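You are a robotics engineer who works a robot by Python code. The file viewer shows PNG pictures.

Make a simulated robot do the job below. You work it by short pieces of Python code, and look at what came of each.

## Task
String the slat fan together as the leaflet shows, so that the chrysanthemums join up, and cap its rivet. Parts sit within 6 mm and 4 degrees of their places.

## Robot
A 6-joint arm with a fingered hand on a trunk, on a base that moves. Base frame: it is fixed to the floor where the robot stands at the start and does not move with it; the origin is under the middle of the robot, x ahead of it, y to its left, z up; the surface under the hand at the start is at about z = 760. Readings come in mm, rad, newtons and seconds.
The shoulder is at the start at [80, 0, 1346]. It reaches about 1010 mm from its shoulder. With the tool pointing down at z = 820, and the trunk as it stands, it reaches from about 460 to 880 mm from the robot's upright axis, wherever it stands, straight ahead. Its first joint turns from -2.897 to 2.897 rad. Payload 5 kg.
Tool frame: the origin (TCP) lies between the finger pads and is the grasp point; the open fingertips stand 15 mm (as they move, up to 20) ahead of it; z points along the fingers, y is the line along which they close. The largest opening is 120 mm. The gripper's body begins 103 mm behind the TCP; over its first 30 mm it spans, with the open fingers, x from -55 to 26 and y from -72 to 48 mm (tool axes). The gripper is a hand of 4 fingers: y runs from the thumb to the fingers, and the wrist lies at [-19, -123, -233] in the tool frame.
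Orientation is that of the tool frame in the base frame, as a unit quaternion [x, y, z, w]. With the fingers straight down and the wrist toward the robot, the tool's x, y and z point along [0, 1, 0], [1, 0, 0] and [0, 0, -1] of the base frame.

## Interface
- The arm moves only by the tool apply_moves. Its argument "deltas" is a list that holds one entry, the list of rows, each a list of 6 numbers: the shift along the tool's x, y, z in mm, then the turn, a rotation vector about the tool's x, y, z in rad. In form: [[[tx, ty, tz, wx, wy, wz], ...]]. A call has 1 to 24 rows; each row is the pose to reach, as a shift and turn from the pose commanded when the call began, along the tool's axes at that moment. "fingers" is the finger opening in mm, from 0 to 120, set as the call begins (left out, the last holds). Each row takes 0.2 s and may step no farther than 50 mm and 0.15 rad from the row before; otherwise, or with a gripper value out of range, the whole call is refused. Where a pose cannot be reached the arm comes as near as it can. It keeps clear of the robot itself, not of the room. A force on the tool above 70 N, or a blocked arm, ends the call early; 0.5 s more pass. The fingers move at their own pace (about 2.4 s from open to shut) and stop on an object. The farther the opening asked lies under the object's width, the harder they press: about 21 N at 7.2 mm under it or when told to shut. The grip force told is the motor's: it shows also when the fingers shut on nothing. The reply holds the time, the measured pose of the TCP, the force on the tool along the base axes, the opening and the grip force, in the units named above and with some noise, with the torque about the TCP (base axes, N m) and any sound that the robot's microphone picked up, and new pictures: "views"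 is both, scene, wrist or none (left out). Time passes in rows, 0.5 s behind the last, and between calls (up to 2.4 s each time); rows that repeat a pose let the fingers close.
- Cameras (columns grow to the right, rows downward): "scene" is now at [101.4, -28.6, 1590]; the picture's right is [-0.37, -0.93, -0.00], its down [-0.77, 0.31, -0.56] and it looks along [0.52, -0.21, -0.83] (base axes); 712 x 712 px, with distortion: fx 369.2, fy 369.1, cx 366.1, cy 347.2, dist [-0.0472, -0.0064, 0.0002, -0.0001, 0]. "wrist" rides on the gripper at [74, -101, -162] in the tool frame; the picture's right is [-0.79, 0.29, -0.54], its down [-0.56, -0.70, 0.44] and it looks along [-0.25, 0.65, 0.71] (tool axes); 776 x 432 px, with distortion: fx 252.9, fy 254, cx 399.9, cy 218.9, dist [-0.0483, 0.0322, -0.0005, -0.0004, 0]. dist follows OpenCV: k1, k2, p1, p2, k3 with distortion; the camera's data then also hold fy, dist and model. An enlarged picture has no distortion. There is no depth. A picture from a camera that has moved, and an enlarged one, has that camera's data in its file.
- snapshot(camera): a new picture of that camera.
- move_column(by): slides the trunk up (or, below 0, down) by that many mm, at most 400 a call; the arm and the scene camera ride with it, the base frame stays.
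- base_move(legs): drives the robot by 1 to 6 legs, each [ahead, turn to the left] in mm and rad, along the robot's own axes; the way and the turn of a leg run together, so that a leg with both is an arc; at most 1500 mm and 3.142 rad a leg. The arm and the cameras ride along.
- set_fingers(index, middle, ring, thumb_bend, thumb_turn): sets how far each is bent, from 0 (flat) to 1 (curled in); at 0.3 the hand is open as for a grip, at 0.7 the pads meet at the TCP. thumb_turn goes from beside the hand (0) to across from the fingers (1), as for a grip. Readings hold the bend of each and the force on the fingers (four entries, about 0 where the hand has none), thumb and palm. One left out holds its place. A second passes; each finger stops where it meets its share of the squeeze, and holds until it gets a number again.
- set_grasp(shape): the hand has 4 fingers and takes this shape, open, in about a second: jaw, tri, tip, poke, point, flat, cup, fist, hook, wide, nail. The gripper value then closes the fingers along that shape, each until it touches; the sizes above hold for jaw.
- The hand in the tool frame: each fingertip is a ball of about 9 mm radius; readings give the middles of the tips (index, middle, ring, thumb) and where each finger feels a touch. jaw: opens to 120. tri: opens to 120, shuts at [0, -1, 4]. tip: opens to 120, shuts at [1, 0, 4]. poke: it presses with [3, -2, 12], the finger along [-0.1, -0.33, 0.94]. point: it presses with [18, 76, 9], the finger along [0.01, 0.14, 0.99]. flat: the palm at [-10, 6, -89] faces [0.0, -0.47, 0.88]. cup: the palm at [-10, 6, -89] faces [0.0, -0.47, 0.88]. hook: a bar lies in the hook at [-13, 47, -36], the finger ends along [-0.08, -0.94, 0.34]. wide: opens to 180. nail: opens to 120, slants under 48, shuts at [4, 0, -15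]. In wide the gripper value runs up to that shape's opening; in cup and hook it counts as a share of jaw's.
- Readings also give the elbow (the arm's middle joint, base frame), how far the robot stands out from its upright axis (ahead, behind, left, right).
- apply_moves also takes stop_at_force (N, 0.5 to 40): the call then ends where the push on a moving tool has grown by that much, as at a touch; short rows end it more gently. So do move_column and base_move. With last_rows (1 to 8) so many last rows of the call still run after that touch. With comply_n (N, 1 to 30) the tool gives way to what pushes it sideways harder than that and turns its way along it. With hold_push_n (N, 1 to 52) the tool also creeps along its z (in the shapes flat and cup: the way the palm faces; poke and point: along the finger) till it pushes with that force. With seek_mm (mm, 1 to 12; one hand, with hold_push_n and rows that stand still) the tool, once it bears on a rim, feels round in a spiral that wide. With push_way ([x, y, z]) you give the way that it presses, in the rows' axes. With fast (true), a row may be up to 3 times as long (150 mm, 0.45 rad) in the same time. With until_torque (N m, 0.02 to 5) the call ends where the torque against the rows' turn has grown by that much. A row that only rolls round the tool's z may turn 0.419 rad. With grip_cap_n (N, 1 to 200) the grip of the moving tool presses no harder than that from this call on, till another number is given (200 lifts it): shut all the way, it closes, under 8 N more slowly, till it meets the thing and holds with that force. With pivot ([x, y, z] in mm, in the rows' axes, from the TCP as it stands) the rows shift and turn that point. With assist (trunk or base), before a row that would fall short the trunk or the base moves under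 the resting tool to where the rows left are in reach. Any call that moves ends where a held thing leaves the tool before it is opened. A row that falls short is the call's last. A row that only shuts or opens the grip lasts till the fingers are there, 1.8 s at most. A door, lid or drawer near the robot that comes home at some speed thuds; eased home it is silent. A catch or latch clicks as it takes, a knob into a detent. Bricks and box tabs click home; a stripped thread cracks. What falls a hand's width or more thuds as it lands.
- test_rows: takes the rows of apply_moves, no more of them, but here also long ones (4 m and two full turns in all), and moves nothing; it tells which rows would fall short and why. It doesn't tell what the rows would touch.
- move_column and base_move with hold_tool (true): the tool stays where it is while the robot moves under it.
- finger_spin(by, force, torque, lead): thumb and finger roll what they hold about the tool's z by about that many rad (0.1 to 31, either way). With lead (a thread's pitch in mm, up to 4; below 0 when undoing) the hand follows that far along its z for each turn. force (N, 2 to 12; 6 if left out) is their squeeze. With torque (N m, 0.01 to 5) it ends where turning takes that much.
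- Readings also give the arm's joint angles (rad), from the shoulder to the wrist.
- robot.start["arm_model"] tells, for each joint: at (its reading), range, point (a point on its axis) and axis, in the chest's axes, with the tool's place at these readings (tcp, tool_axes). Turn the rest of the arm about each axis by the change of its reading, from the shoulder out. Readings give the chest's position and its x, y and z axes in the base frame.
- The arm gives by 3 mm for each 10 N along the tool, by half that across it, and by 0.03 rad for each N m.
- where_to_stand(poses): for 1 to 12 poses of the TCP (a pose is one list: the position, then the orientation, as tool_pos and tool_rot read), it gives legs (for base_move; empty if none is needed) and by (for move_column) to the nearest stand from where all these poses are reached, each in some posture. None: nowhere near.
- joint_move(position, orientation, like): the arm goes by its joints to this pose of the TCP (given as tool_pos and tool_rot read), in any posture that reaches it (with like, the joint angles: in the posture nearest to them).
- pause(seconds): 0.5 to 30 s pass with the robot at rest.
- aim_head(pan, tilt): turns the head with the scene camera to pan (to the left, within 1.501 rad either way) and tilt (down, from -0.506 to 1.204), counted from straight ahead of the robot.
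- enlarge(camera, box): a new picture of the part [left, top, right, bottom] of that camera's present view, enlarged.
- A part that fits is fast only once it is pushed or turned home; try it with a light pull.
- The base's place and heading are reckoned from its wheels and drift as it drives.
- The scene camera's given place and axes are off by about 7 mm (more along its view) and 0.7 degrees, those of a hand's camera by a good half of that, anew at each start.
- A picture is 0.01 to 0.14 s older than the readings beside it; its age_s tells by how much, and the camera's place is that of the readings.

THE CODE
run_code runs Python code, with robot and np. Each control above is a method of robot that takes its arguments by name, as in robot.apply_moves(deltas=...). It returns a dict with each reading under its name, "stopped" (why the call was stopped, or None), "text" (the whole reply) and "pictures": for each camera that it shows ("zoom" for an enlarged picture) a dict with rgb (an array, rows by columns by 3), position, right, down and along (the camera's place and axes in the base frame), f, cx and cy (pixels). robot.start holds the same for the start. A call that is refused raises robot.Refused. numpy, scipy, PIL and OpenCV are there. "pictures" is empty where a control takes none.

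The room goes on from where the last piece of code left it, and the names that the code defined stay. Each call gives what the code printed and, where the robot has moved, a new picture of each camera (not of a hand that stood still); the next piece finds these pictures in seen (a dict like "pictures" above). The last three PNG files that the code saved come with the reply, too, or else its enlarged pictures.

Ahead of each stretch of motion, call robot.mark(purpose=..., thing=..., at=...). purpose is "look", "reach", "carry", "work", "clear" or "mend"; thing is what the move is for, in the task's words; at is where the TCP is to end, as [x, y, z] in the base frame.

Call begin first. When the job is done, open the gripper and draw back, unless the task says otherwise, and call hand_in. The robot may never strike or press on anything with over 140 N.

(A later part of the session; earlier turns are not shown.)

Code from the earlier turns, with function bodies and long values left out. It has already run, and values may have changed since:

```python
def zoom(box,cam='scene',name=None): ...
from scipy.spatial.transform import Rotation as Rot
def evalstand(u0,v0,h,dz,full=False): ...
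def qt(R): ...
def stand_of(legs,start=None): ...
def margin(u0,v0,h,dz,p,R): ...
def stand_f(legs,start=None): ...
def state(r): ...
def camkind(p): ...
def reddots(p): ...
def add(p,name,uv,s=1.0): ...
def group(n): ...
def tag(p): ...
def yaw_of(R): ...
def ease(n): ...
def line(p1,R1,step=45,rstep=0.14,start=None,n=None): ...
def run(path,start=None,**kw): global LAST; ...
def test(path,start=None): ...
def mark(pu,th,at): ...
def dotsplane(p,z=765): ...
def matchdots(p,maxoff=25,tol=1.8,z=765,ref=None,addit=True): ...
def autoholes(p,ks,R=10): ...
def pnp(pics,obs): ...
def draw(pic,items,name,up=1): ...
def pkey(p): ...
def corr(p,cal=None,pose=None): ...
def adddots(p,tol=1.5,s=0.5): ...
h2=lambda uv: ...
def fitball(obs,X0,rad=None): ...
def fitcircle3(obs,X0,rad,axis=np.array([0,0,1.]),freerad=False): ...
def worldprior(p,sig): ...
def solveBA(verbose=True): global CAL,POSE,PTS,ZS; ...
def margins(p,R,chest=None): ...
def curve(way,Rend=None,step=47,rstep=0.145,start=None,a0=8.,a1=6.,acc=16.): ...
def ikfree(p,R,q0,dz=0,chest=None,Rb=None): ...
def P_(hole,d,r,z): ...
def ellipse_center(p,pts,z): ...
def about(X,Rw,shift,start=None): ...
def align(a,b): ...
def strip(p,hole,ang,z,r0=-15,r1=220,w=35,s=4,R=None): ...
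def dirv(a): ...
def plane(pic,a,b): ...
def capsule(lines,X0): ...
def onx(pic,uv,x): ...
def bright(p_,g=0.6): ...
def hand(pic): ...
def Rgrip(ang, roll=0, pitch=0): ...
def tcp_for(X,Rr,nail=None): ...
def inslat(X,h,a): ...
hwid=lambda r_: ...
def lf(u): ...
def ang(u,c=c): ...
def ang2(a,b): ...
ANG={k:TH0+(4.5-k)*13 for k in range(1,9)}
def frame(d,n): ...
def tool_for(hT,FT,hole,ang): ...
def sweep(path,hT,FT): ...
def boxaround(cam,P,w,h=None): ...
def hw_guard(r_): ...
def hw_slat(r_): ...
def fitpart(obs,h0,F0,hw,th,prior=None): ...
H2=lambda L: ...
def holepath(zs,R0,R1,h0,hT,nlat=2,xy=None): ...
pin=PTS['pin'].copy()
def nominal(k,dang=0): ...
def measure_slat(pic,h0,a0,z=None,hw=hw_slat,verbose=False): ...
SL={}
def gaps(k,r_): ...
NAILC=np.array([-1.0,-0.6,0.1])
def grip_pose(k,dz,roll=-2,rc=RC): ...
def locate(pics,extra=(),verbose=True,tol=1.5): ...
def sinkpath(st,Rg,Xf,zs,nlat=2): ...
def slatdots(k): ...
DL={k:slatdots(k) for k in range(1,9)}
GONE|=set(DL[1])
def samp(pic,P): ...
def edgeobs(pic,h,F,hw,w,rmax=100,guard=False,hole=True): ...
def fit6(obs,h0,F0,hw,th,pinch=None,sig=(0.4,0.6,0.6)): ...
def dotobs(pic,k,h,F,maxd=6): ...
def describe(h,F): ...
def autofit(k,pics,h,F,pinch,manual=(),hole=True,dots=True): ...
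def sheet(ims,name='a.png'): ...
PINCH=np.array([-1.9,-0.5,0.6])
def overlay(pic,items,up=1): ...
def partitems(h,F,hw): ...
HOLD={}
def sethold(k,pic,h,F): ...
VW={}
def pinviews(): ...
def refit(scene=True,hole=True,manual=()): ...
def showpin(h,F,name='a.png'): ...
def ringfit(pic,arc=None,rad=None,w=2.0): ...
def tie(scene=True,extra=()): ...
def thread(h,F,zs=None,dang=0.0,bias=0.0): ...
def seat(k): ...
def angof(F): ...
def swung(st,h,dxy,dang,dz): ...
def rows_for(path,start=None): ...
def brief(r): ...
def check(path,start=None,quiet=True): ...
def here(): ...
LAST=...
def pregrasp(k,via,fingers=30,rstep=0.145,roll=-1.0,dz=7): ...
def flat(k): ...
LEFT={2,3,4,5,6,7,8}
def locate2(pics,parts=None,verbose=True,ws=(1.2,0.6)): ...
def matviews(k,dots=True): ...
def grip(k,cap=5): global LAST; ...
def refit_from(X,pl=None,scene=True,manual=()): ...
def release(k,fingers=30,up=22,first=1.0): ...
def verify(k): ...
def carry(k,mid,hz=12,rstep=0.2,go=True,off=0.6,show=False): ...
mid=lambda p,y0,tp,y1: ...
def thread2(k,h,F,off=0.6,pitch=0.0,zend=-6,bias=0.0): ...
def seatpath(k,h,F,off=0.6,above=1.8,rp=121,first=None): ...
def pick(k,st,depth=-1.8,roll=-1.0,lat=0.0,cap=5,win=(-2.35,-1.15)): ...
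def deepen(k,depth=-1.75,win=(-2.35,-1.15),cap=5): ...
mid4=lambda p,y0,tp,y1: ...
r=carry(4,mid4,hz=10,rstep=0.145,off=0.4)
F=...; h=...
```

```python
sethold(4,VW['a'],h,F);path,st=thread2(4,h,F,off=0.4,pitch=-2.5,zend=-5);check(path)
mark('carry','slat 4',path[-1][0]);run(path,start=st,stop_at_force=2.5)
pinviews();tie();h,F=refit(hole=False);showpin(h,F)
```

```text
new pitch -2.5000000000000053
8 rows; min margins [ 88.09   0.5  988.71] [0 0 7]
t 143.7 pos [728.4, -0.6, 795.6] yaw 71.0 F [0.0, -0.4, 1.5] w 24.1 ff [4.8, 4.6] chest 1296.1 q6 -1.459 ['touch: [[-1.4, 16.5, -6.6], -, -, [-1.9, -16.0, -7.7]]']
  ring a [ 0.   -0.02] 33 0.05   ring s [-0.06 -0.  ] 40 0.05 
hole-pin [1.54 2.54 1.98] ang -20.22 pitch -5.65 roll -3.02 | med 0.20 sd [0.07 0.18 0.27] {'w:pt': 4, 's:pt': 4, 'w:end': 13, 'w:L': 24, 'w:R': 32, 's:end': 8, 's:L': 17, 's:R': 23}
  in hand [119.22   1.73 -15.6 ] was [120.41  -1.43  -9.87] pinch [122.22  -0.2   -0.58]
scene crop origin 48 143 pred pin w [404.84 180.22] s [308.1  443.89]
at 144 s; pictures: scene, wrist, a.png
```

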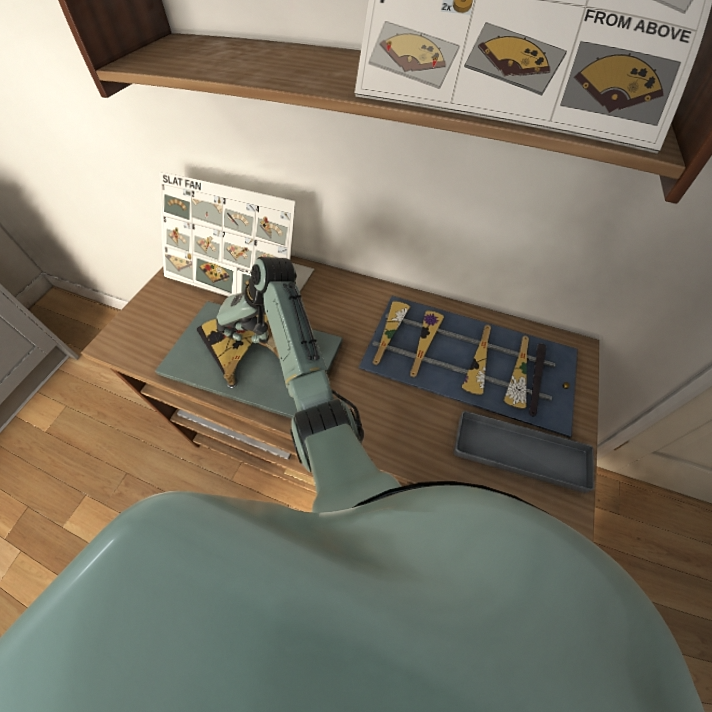

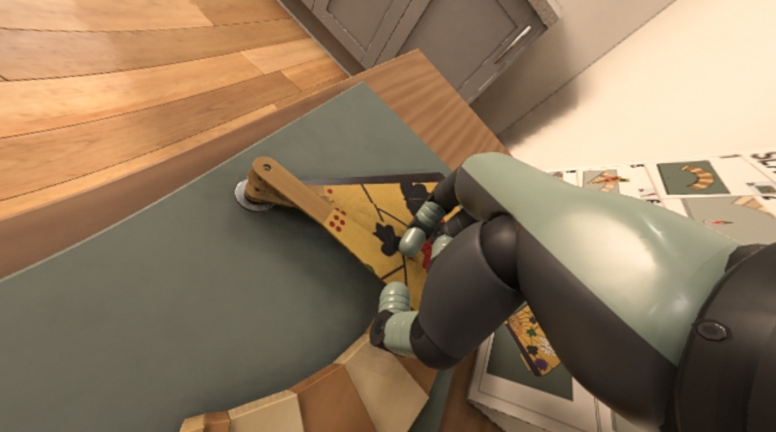

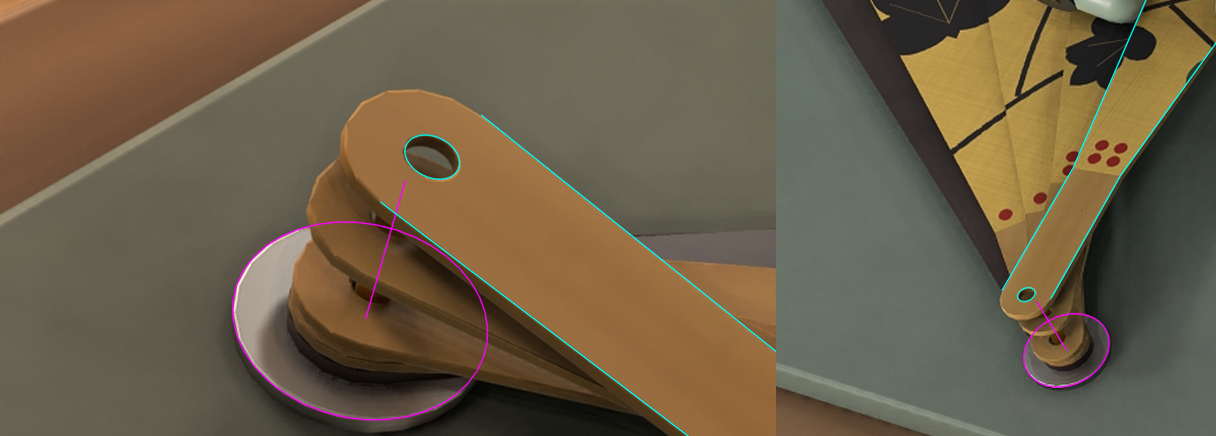

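```python
sethold(4,VW['a'],h,F);st=hand(VW['a']);p,R=st;hT=R.T@(h-p)
a=np.degrees(np.arctan2(F[1,0],F[0,0]));pit=np.degrees(np.arcsin(F[2,0]))
Rt=Rot.from_rotvec([0,0,np.radians(ANG[4]+0.4-a)]).as_matrix()@Rot.from_rotvec(np.radians(pit+1.0)*dirv(a+90)).as_matrix()@R
w=Rot.from_matrix(R.T@Rt).as_rotvec();path=[]
for t,tl,z in ((0.1,0,4),(0.45,0.1,5.5),(0.85,0.7,6),(1,1,6)):
    Ri=R@Rot.from_rotvec(t*w).as_matrix();X=np.r_[h[:2]+tl*(pin-h)[:2],pin[2]+z];path.append((X-Ri@hT,Ri))
print([q[0] for q in path],p);check(path)
mark('mend','slat 4',path[-1][0]);run(path,start=st)
pinviews();tie();h,F=refit();showpin(h,F)
```

```text
[array([728.14,  -0.77, 800.85]), array([728.55,  -0.24, 805.75]), array([728.15,  -0.83, 810.14]), array([727.85,  -1.23, 811.61])] [727.96  -0.99 797.86]
4 rows; min margins [ 92.34   0.53 979.61] [0 3 3]
t 144.7 pos [728.9, -0.7, 809.3] yaw 72.2 F [0.8, 0.8, -0.1] w 25.5 ff [5.9, 5.9] chest 1296.1 q6 -1.468 ['touch: [[-1.4, 16.0, -6.1], -, -, [-1.5, -16.4, -7.0]]']
  ring a [ 0.93 -0.81] 34 0.05   ring s [-0.02 -0.12] 40 0.06 
hole-pin [-1.35 -1.31  2.14] ang -18.13 pitch 0.28 roll -2.61 | med 0.28 sd [0.05 0.12 0.2 ] {'w:pt': 4, 's:pt': 4, 'w:hole': 40, 'w:end': 18, 'w:L': 19, 'w:R': 30, 's:hole': 20, 's:end': 8, 's:L': 15, 's:R': 23}
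  in hand [119.45   0.08 -14.23] was [119.22   1.73 -15.6 ] pinch [122.25  -0.03  -1.35]
scene crop origin 55 144 pred pin w [418.43 196.35] s [315.83 444.42]
at 145 s; pictures: scene, wrist, a.png
```

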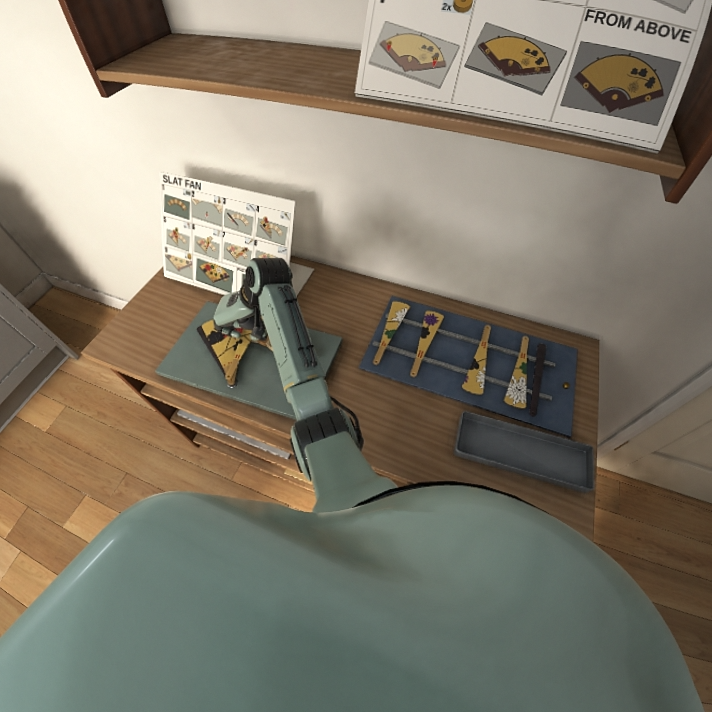

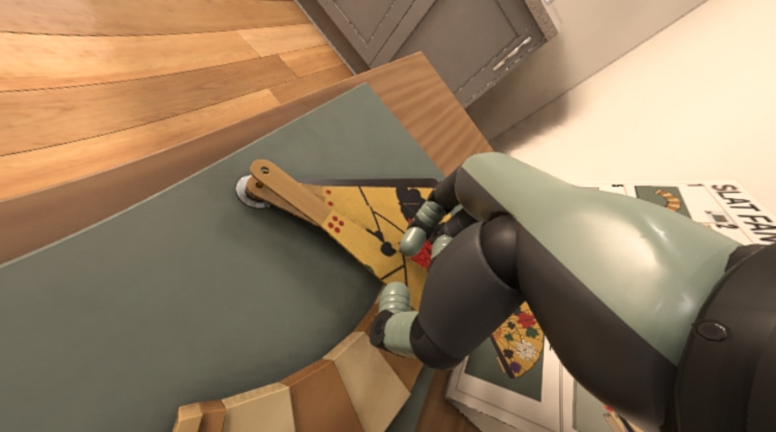

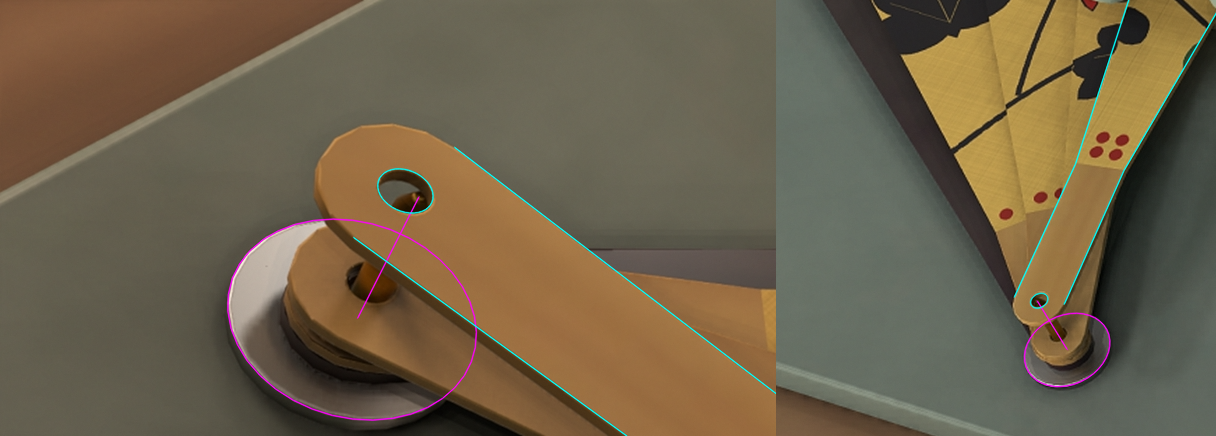

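```python
sethold(4,VW['a'],h,F)
path,st=thread(h,F,zs=[2.2,1.5,-0.5,-3,-5]);path[0]=(path[1][0]+[0,0,0.7],path[0][1])
mark('carry','slat 4',path[-1][0]);run(path,start=st,stop_at_force=2.5)
pinviews();tie();h,F=refit(hole=False);showpin(h,F)
```

```text
t 146.0 pos [731.1, 0.3, 801.1] yaw 72.2 F [-0.3, 0.2, 0.1] w 25.5 ff [5.9, 5.9] chest 1296.1 q6 -1.447 ['touch: [[-2.3, 15.7, -6.1], -, -, [-2.2, -16.2, -7.3]]']
  ring a [0.5  0.84] 33 0.04   ring s [ 0.07 -0.02] 40 0.05 
hole-pin [ 0.06  0.73 -5.29] ang -18.42 pitch 0.84 roll -2.82 | med 0.21 sd [0.07 0.16 0.26] {'w:pt': 4, 's:pt': 4, 'w:end': 18, 'w:L': 23, 'w:R': 30, 's:end': 9, 's:L': 17, 's:R': 23}
  in hand [119.63   0.35 -13.61] was [119.45   0.08 -14.23] pinch [122.35   0.5   -2.01]
scene crop origin 55 144 pred pin w [419.66 177.65] s [315.81 444.31]
at 146 s; pictures: scene, wrist, a.png
```

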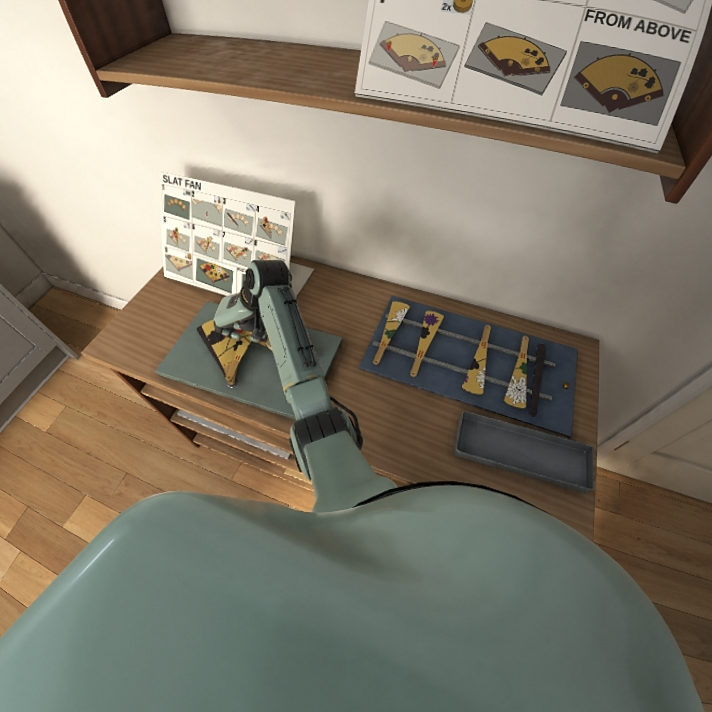

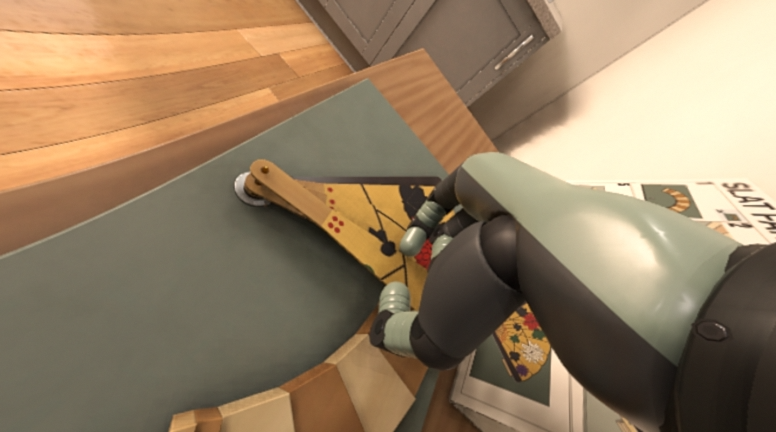

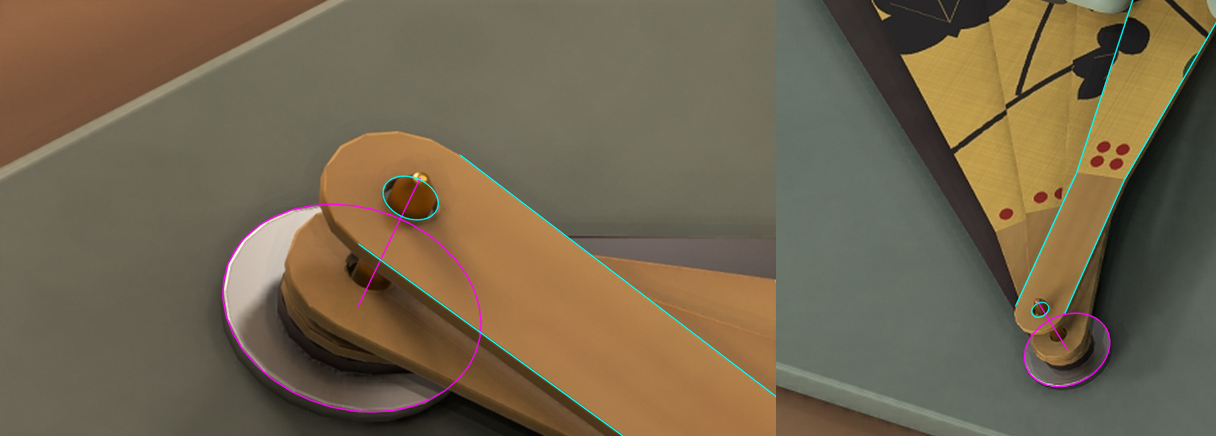

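```python
def seatdown(k,h,F,off=0.4,above=2.0,rp=122,scene=True):
    sethold(k,VW['a'],h,F);path,st=seatpath(k,h,F,off=off,above=above,rp=rp);check(path)
    mark('carry','slat %d'%k,path[-1][0]);run(path,start=st,stop_at_force=1.5)
    pinviews();tie(scene=scene);h,F=refit(scene=scene,hole=False);showpin(h,F);print('seat',seat(k)-pin[2],'pinch above seat',h[2]+rp*F[2,0]-seat(k));return h,F
h,F=seatdown(4,h,F)
```

```text
down [ 3.2  6.4  9.6 11.6 13.1] dang -0.53
5 rows; min margins [100.41   0.56 976.84] [4 0 4]
t 147.8 pos [729.8, -0.7, 789.6] yaw 71.6 F [0.0, 0.4, 0.4] w 25.4 ff [5.9, 5.2] chest 1296.1 q6 -1.417 ['touch: [[-1.5, 15.3, -7.2], -, -, [-2.0, -17.5, -6.5]]', "stopped in row 5: the force on the tool changed by as much as was asked; the commanded pose now lies on the row's line, as far along as the tool got"]
  ring a [-0.27  0.12] 33 0.05   ring s [-0.01 -0.06] 40 0.04 
hole-pin [  0.49   0.37 -14.85] ang -19.25 pitch -0.17 roll -2.36 | med 0.32 sd [0.09 0.19 0.31] {'w:pt': 4, 's:pt': 4, 'w:end': 13, 'w:L': 21, 'w:R': 28, 's:end': 9, 's:L': 14, 's:R': 23}
  in hand [119.19   0.   -16.81] was [119.63   0.35 -13.61] pinch [122.29   1.29  -3.18]
scene crop origin 55 152 pred pin w [411.08 174.8 ] s [315.79 452.2 ]
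seat -18.594960873868672 pinch above seat 3.3768841975781925
at 148 s; pictures: scene, wrist, a.png
```

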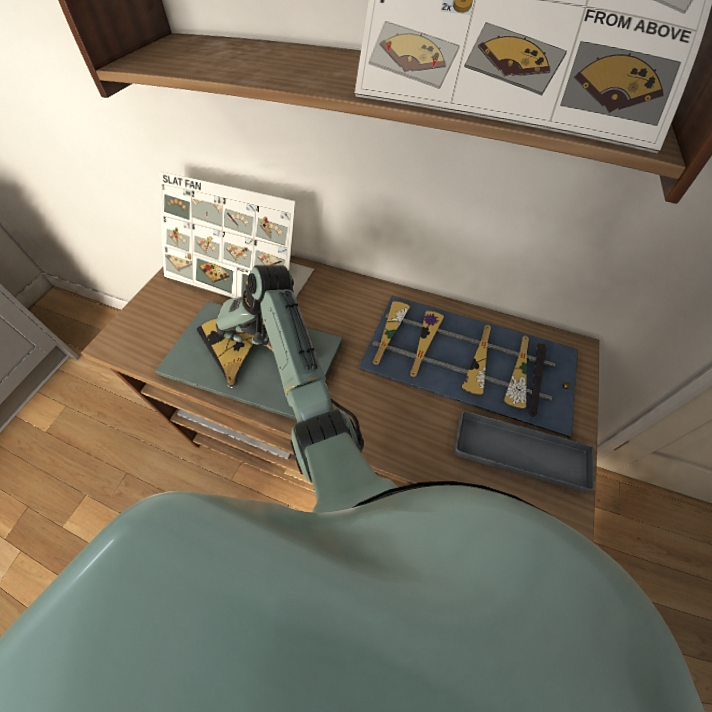

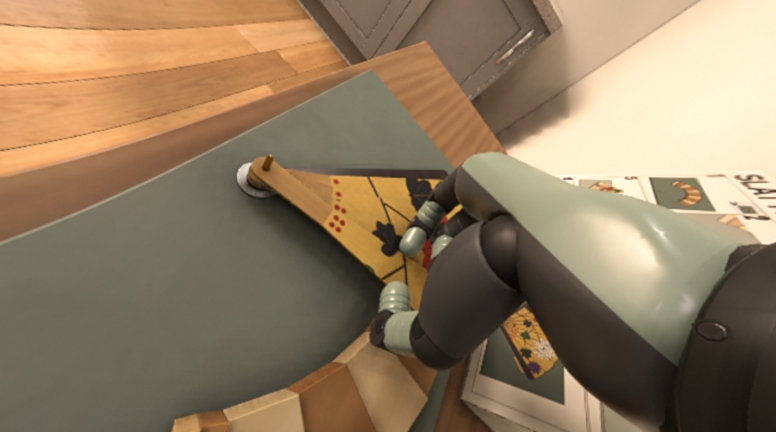

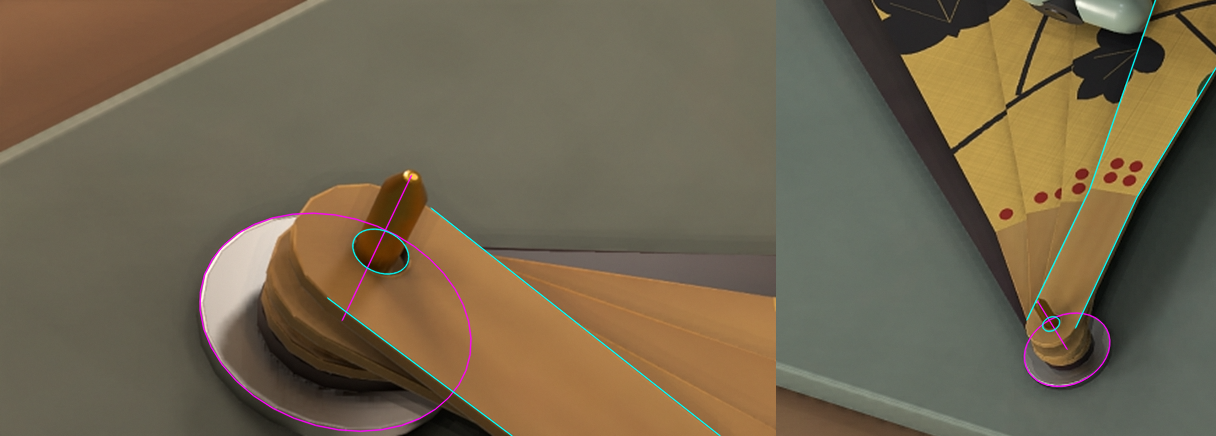

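```python
release(4,fingers=33.5,first=0.5);verify(4)
```

```text
t 149.9 pos [731.2, -1.3, 811.5] yaw 71.7 F [0.0, 0.8, 1.2] w 34.0 ff [0.0, 0.0] chest 1296.1 q6 -1.468 []
  ring a [ 0.54 -0.67] 37 0.05   ring s [-0.24 -0.1 ] 40 0.05 
hole-pin [ -0.02  -0.09 -18.36] ang -19.38 pitch 0.69 roll 0.83 | med 0.14 sd [0.13 0.32 0.69] {'w:pt': 4, 's:pt': 4, 'w:end': 6, 'w:L': 3, 'w:R': 23, 's:end': 5, 's:R': 23, 's:L': 4}
  nominal z -18.594960873868672 ang -19.35
at 150 s; pictures: scene, wrist, a.png, b.png
```

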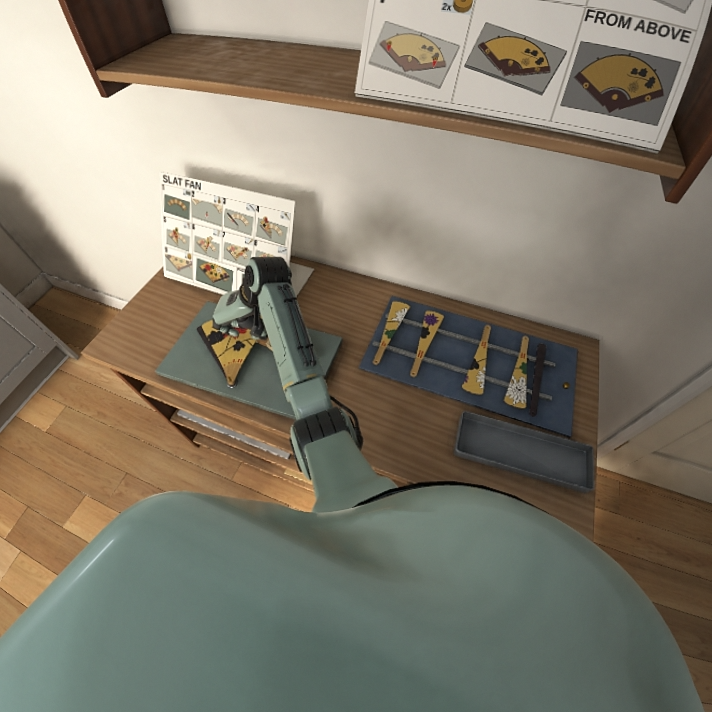

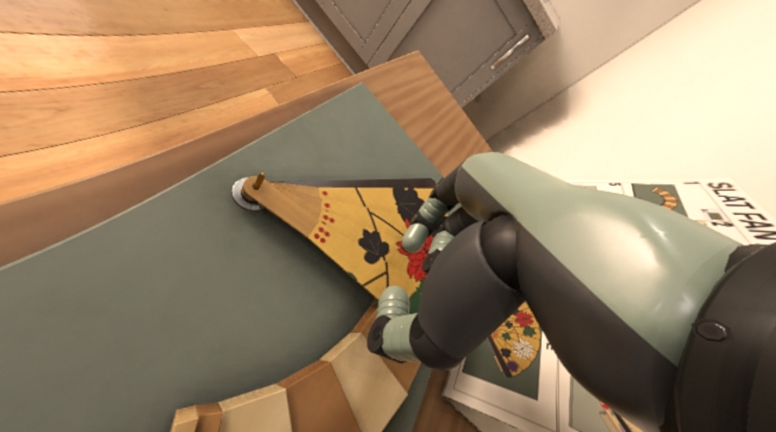

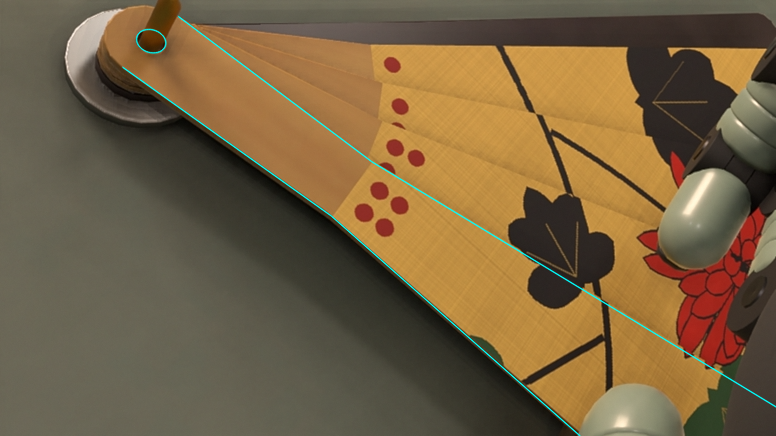

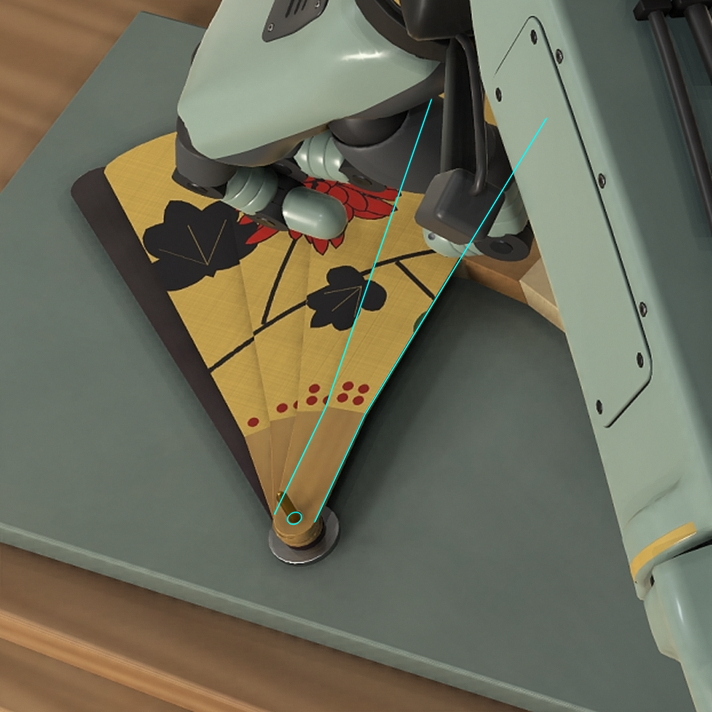

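```python
RC=121.
st=pregrasp(5,[(722,-30,825,69),(705,-170,826,63),(730,-340,800,61.4)],fingers=33.5,dz=8)
if st is not None:
    it=partitems(*flat(5),hw_slat);sheet([overlay(VW['m'][0],it),overlay(VW['f'],it)])
```

```text
12 rows; min margins [ 60.23   0.31 953.44] [11  7  4]
t 152.8 pos [737.5, -371.7, 777.9] yaw 61.5 F [0.2, -0.3, 0.2] w 34.0 ff [0.0, 0.0] chest 1296.1 q6 -1.606 []
[2.7, 26.4, -14.2] [2.9, -27.5, -17.0]
w n 13 corr [-1.17 -0.88  0.63 -0.98 -0.29  1.03] rms 0.25
  edges 174 corr [-2.59 -1.04  0.27  0.08  4.84 -1.11] med 0.12
  nail mid [122.04   0.85   6.3 ] yaw err 0.09 roll -0.64
at 153 s; pictures: scene, wrist, a.png
```

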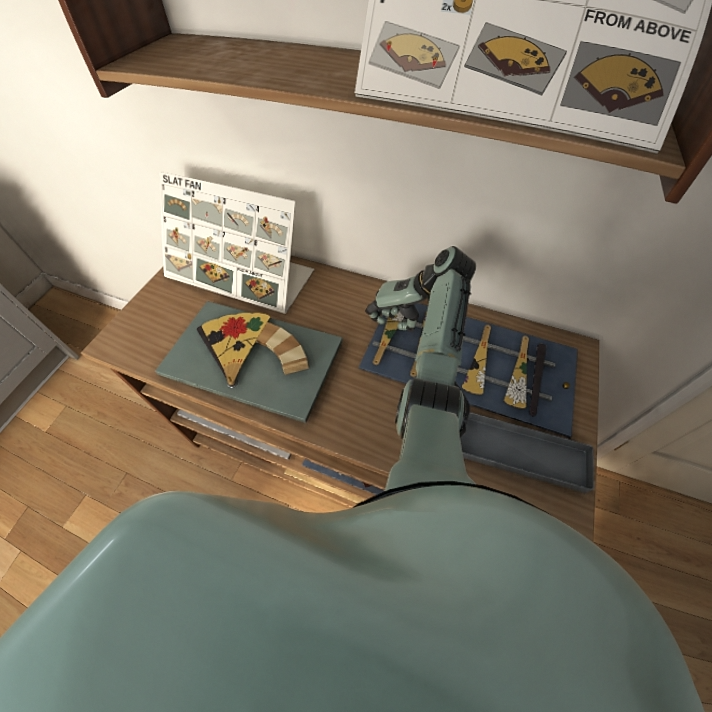

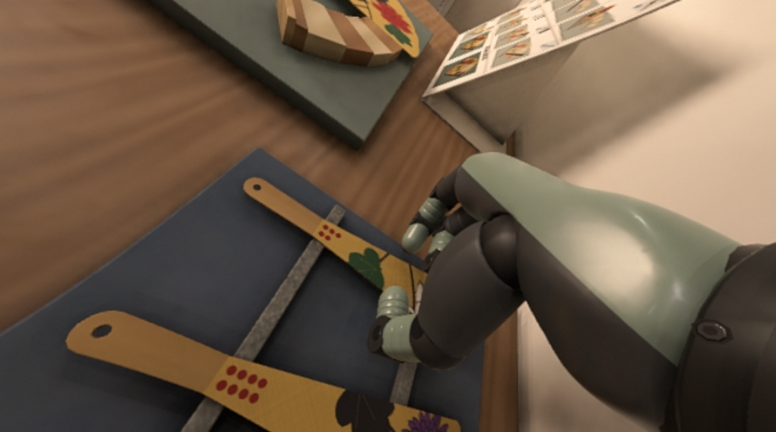

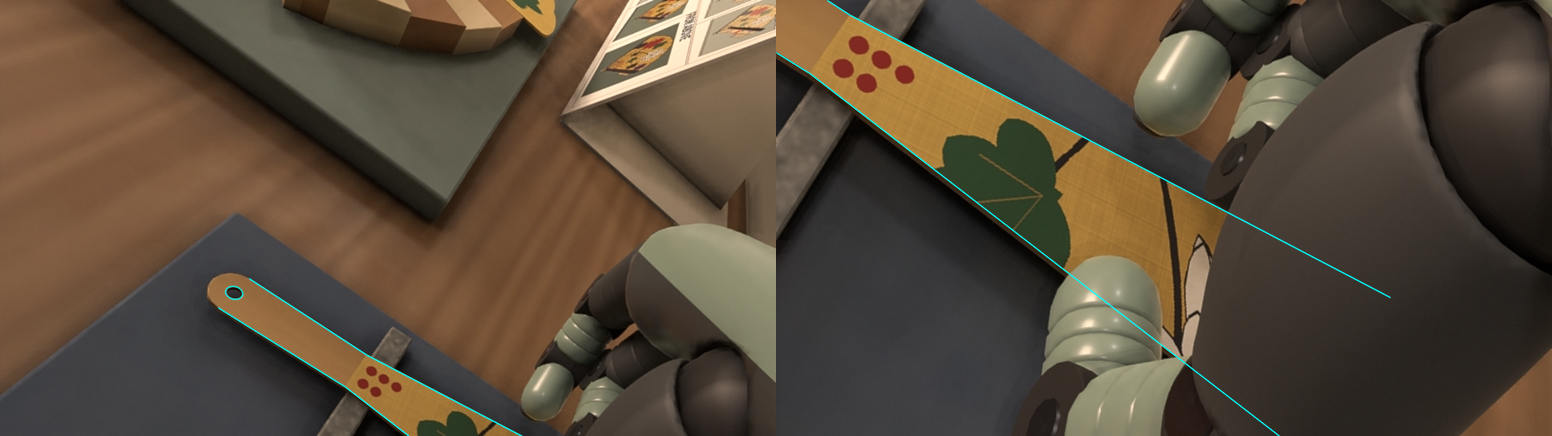

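```python
def matviews(k,dots=True):
    VW['m']=[zoom([215,40,455,260],'wrist'),zoom([150,290,440,432],'wrist'),zoom([380,290,560,432],'wrist'),zoom([20,200,260,432],'wrist')];VW['f']=zoom([345,215,475,335],'wrist')
    if dots:
        try: locate(VW['m'])
        except Exception as e: print('locate',e)
    locate2(VW['m']+[VW['f']])
    st=hand(VW['f']);print('  nail mid',inslat(st[0]+st[1]@NAILC,*SL[k]),'yaw err %.2f roll %.2f'%((yaw_of(st[1])-SL[k][1]-90+180)%360-180,np.degrees(np.arcsin(st[1][2,1]))));return st
st=matviews(5,dots=False)
st=pick(5,st,depth=-2.05,roll=-0.8,win=(-2.4,-1.4))
```

```text
edges 281 corr [-2.58 -1.13  0.25 -0.24  4.74 -1.46] med 0.09
  nail mid [122.02   0.84   6.34] yaw err 0.10 roll -0.66
t 154.0 pos [736.0, -372.6, 771.1] yaw 61.5 F [0.0, 0.3, -0.4] w 34.0 ff [0.1, 0.0] chest 1296.1 q6 -1.59 []
w n 26 corr [ 0.   -0.48  0.13 -2.15  0.27  0.93] rms 0.28
  edges 274 corr [-0.94 -0.63 -0.09 -1.25  2.84 -0.34] med 0.10
  nail mid [121.55   0.11  -1.25] yaw err 0.12 roll -0.70
check depth
at 154 s; pictures: scene, wrist, 532_zoom.png, 533_zoom.png, 534_zoom.png
```

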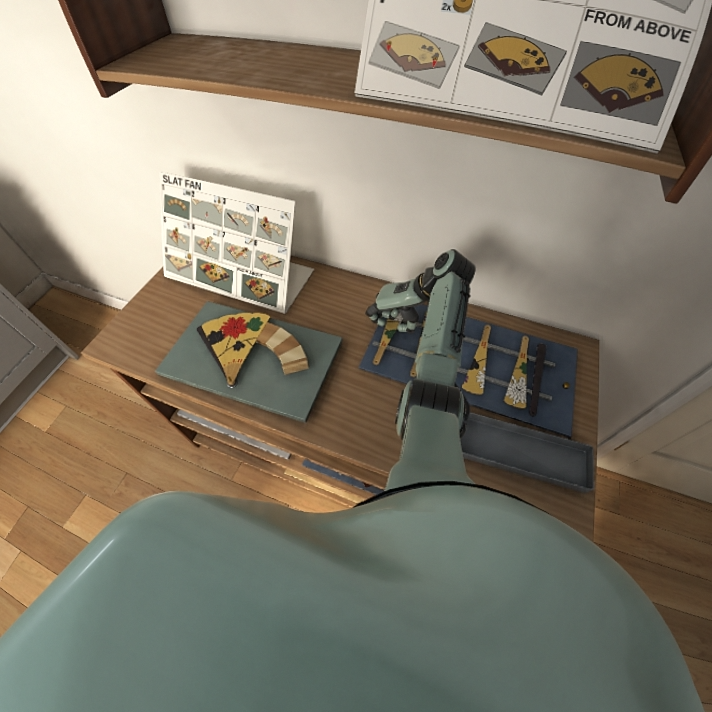

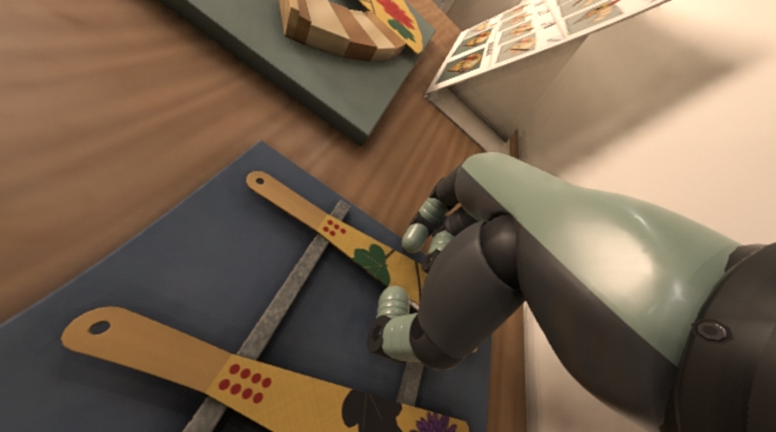

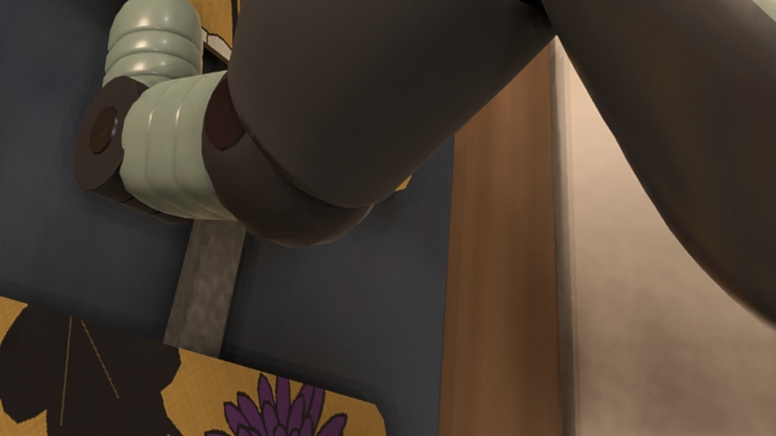

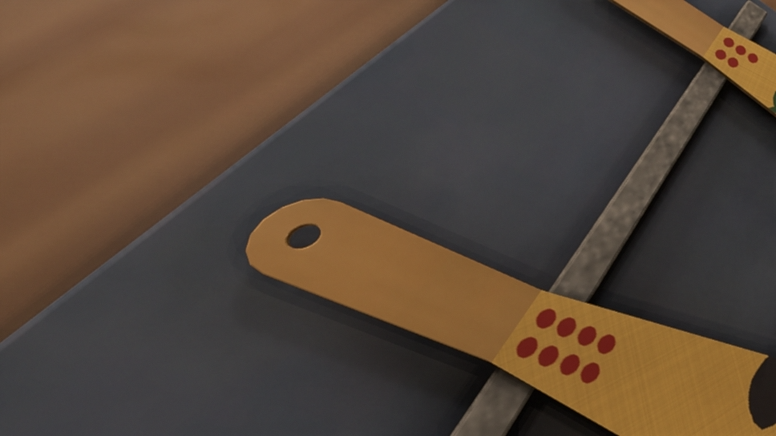

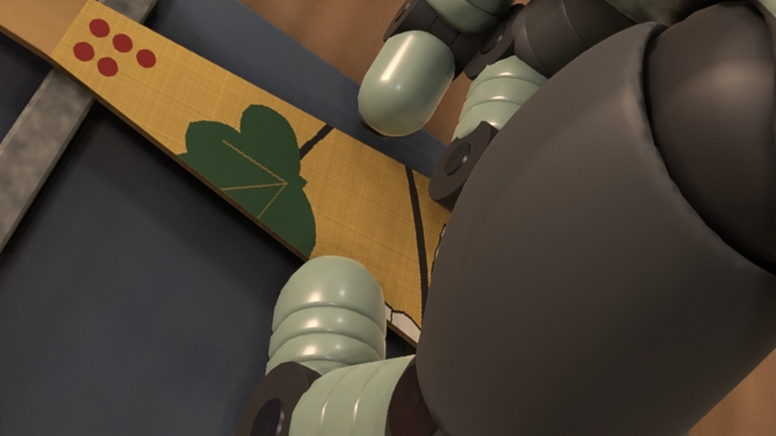

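```python
st=deepen(5,depth=-1.8,win=(-2.4,-1.4))
```

```text
edges 273 corr [-0.89 -0.68 -0.09 -1.39  2.59 -0.43] med 0.10
  nail mid [121.54   0.11  -1.24] yaw err 0.12 roll -0.72
t 154.5 pos [736.9, -373.4, 769.4] yaw 61.5 F [-0.3, 0.2, -0.5] w 34.0 ff [0.0, 0.0] chest 1296.1 q6 -1.587 []
  edges 272 corr [-1.37 -1.72  0.73 -0.85  3.27 -0.03] med 0.11
  nail mid [121.39   0.13  -2.62] yaw err 0.12 roll -0.75
check depth
at 155 s; pictures: scene, wrist, 544_zoom.png, 545_zoom.png, 546_zoom.png
```

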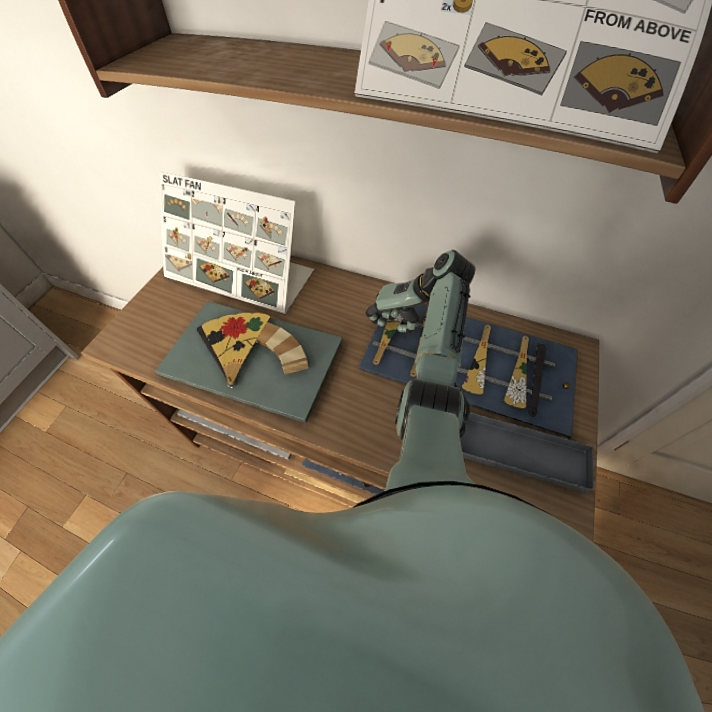

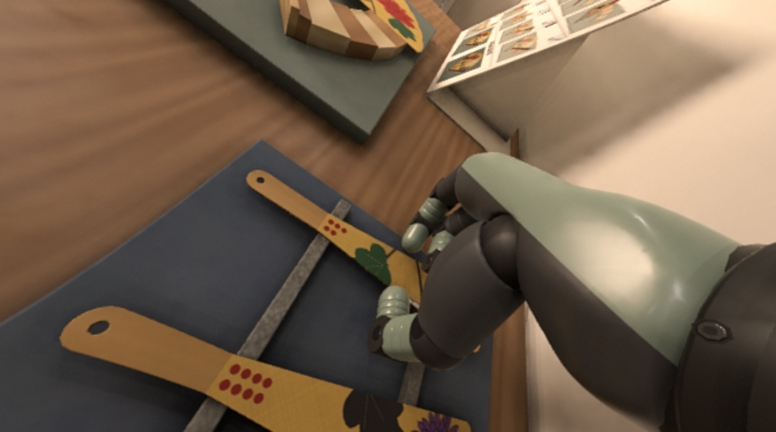

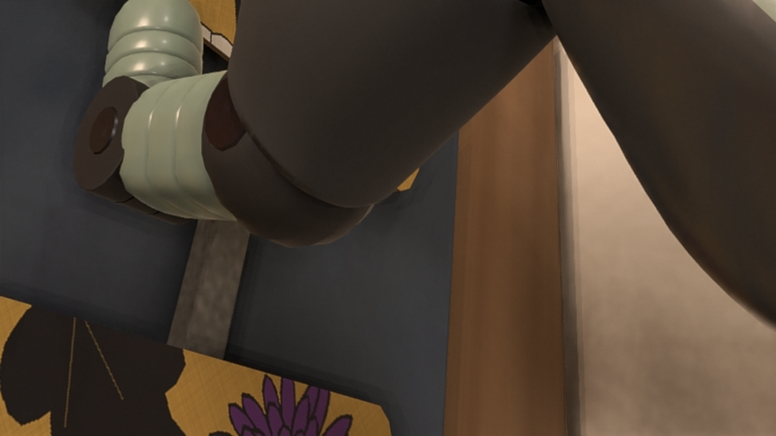

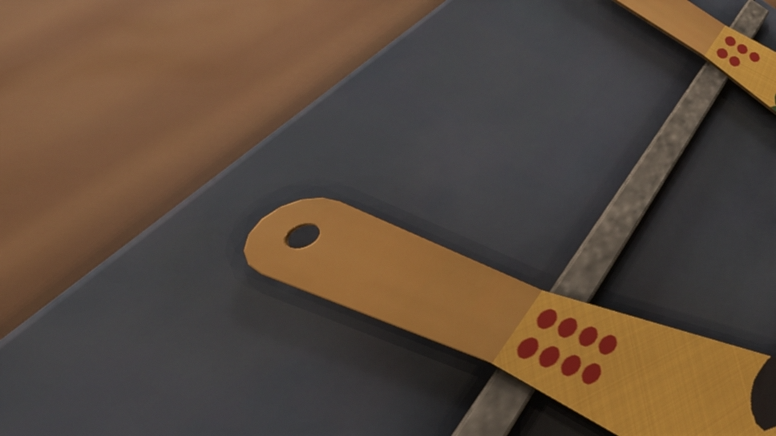

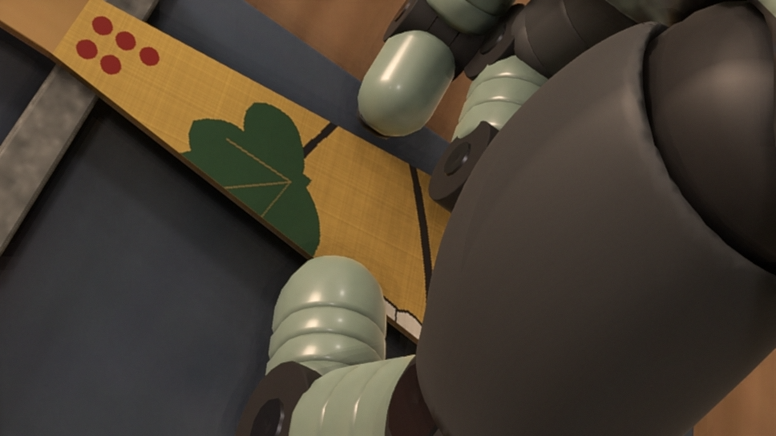

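```python
def grip(k,cap=5,rise=0.0):
    global LAST
    rows=[[0]*6] if rise==0 else [[0,0,-rise,0,0,0]]*3
    LAST=robot.apply_moves(deltas=[rows],fingers=0,grip_cap_n=cap);brief(LAST);print(LAST['fingertips'][0],LAST['fingertips'][3])
    GONE.update(DL[k]);LEFT.discard(k)
    if LEFT: st=matviews(k,dots=False)
    else: VW['f']=zoom([345,215,475,335],'wrist');st=hand(VW['f'])
    VW['h']=zoom([225,160,375,260],'wrist')
    p,R=st;h,F=flat(k);pl=F.T@(p+R@PINCH-h);pl[1]=0.5
    h,F=autofit(k,[VW['h'],VW['f']],h,F,(p+R@PINCH,pl))
    sethold(k,VW['h'],h,F);print('  in hand',HOLD['hT'],'pinch',HOLD['pl'])
    sheet([overlay(VW['h'],partitems(h,F,hw_slat)),overlay(VW['f'],partitems(h,F,hw_slat))]);return st
st=grip(5,rise=0.75)
```

```text
t 156.6 pos [737.0, -372.8, 770.7] yaw 61.5 F [-0.2, -0.8, 1.5] w 15.0 ff [0.0, 1.0] chest 1296.1 q6 -1.59 ['mean force: [-0.27, -0.28, 1.0]', 'touch: [-, -, -, [0.9, -12.0, -6.5]]']
[4.1, 18.9, -15.4] [2.9, -13.3, -16.4]
  edges 130 corr [ 0.34 -0.18  0.52 -0.24  0.51  1.4 ] med 0.09
  nail mid [121.56  -0.43  -0.48] yaw err 0.17 roll -0.72
hole-pin [  13.26 -356.7   -35.53] ang -29.00 pitch 0.03 roll 0.50 | med 0.13 sd [0.08 0.14 0.24] {'w:pt': 10, 'w:hole': 20, 'w:end': 9, 'w:L': 39, 'w:R': 28}
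  in hand [121.26  -5.12   0.12] pinch [123.12   5.53  -0.63]
at 157 s; pictures: scene, wrist, a.png
```

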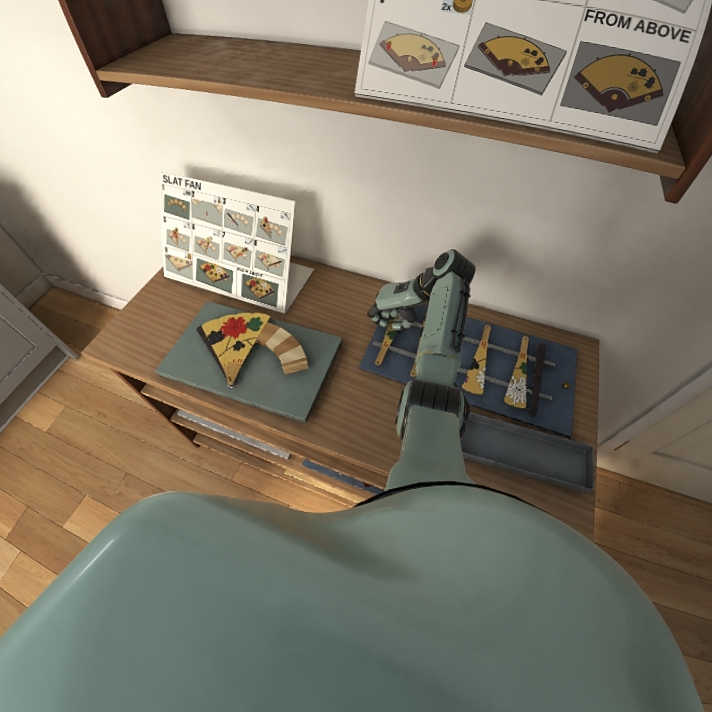

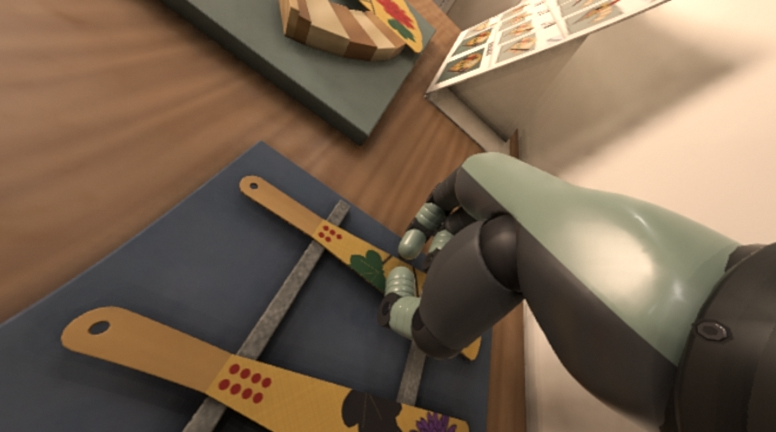

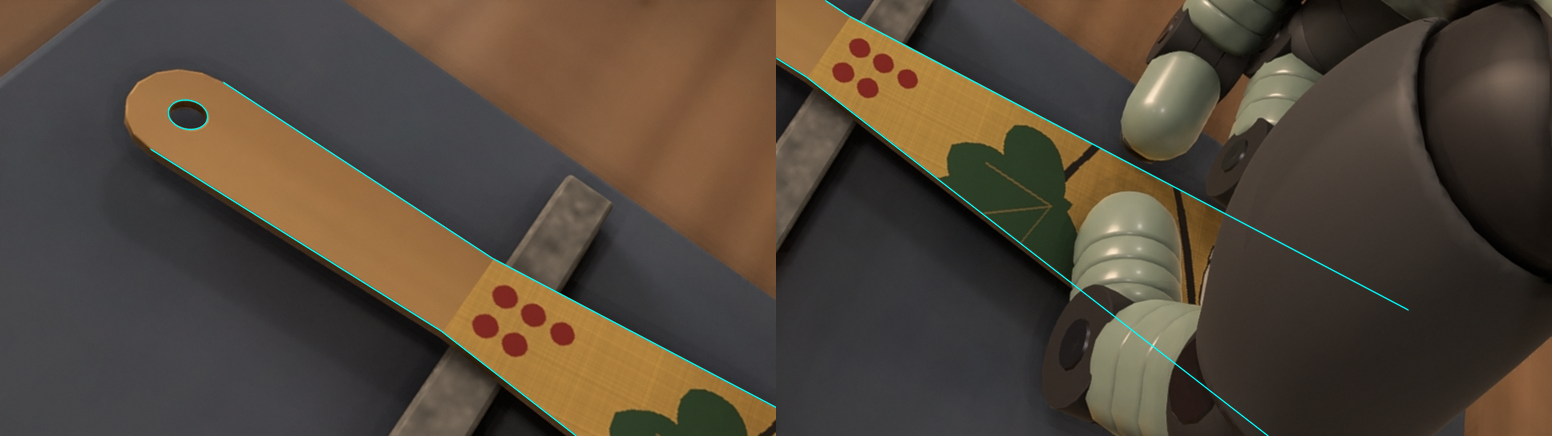

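```python
s=robot.snapshot(camera='wrist');print({k:s[k] for k in s if k in ('time','gripper_width','finger forces','wrist_force','fingertips','touch')})
st=matviews(5,dots=False);VW['h']=zoom([225,160,375,260],'wrist')
h,F=autofit(5,[VW['h'],VW['f']],h if False else st[0]+st[1]@HOLD['hT'],st[1]@HOLD['FT'],None);print(h)
sheet([overlay(VW['h'],partitems(h,F,hw_slat)),overlay(VW['f'],partitems(h,F,hw_slat))])
```

```text
{}
  edges 138 corr [ 0.47 -0.28  0.44 -0.21  0.55  1.44] med 0.08
  nail mid [121.95   0.32  -0.81] yaw err 0.10 roll -0.68
hole-pin [  14.14 -355.83  -35.47] ang -29.28 pitch 0.07 roll 0.52 | med 0.16 sd [0.08 0.14 0.25] {'w:pt': 10, 'w:hole': 20, 'w:end': 9, 'w:L': 39, 'w:R': 28}
[ 628.19 -318.25  772.47]
at 158 s; pictures: a.png
```

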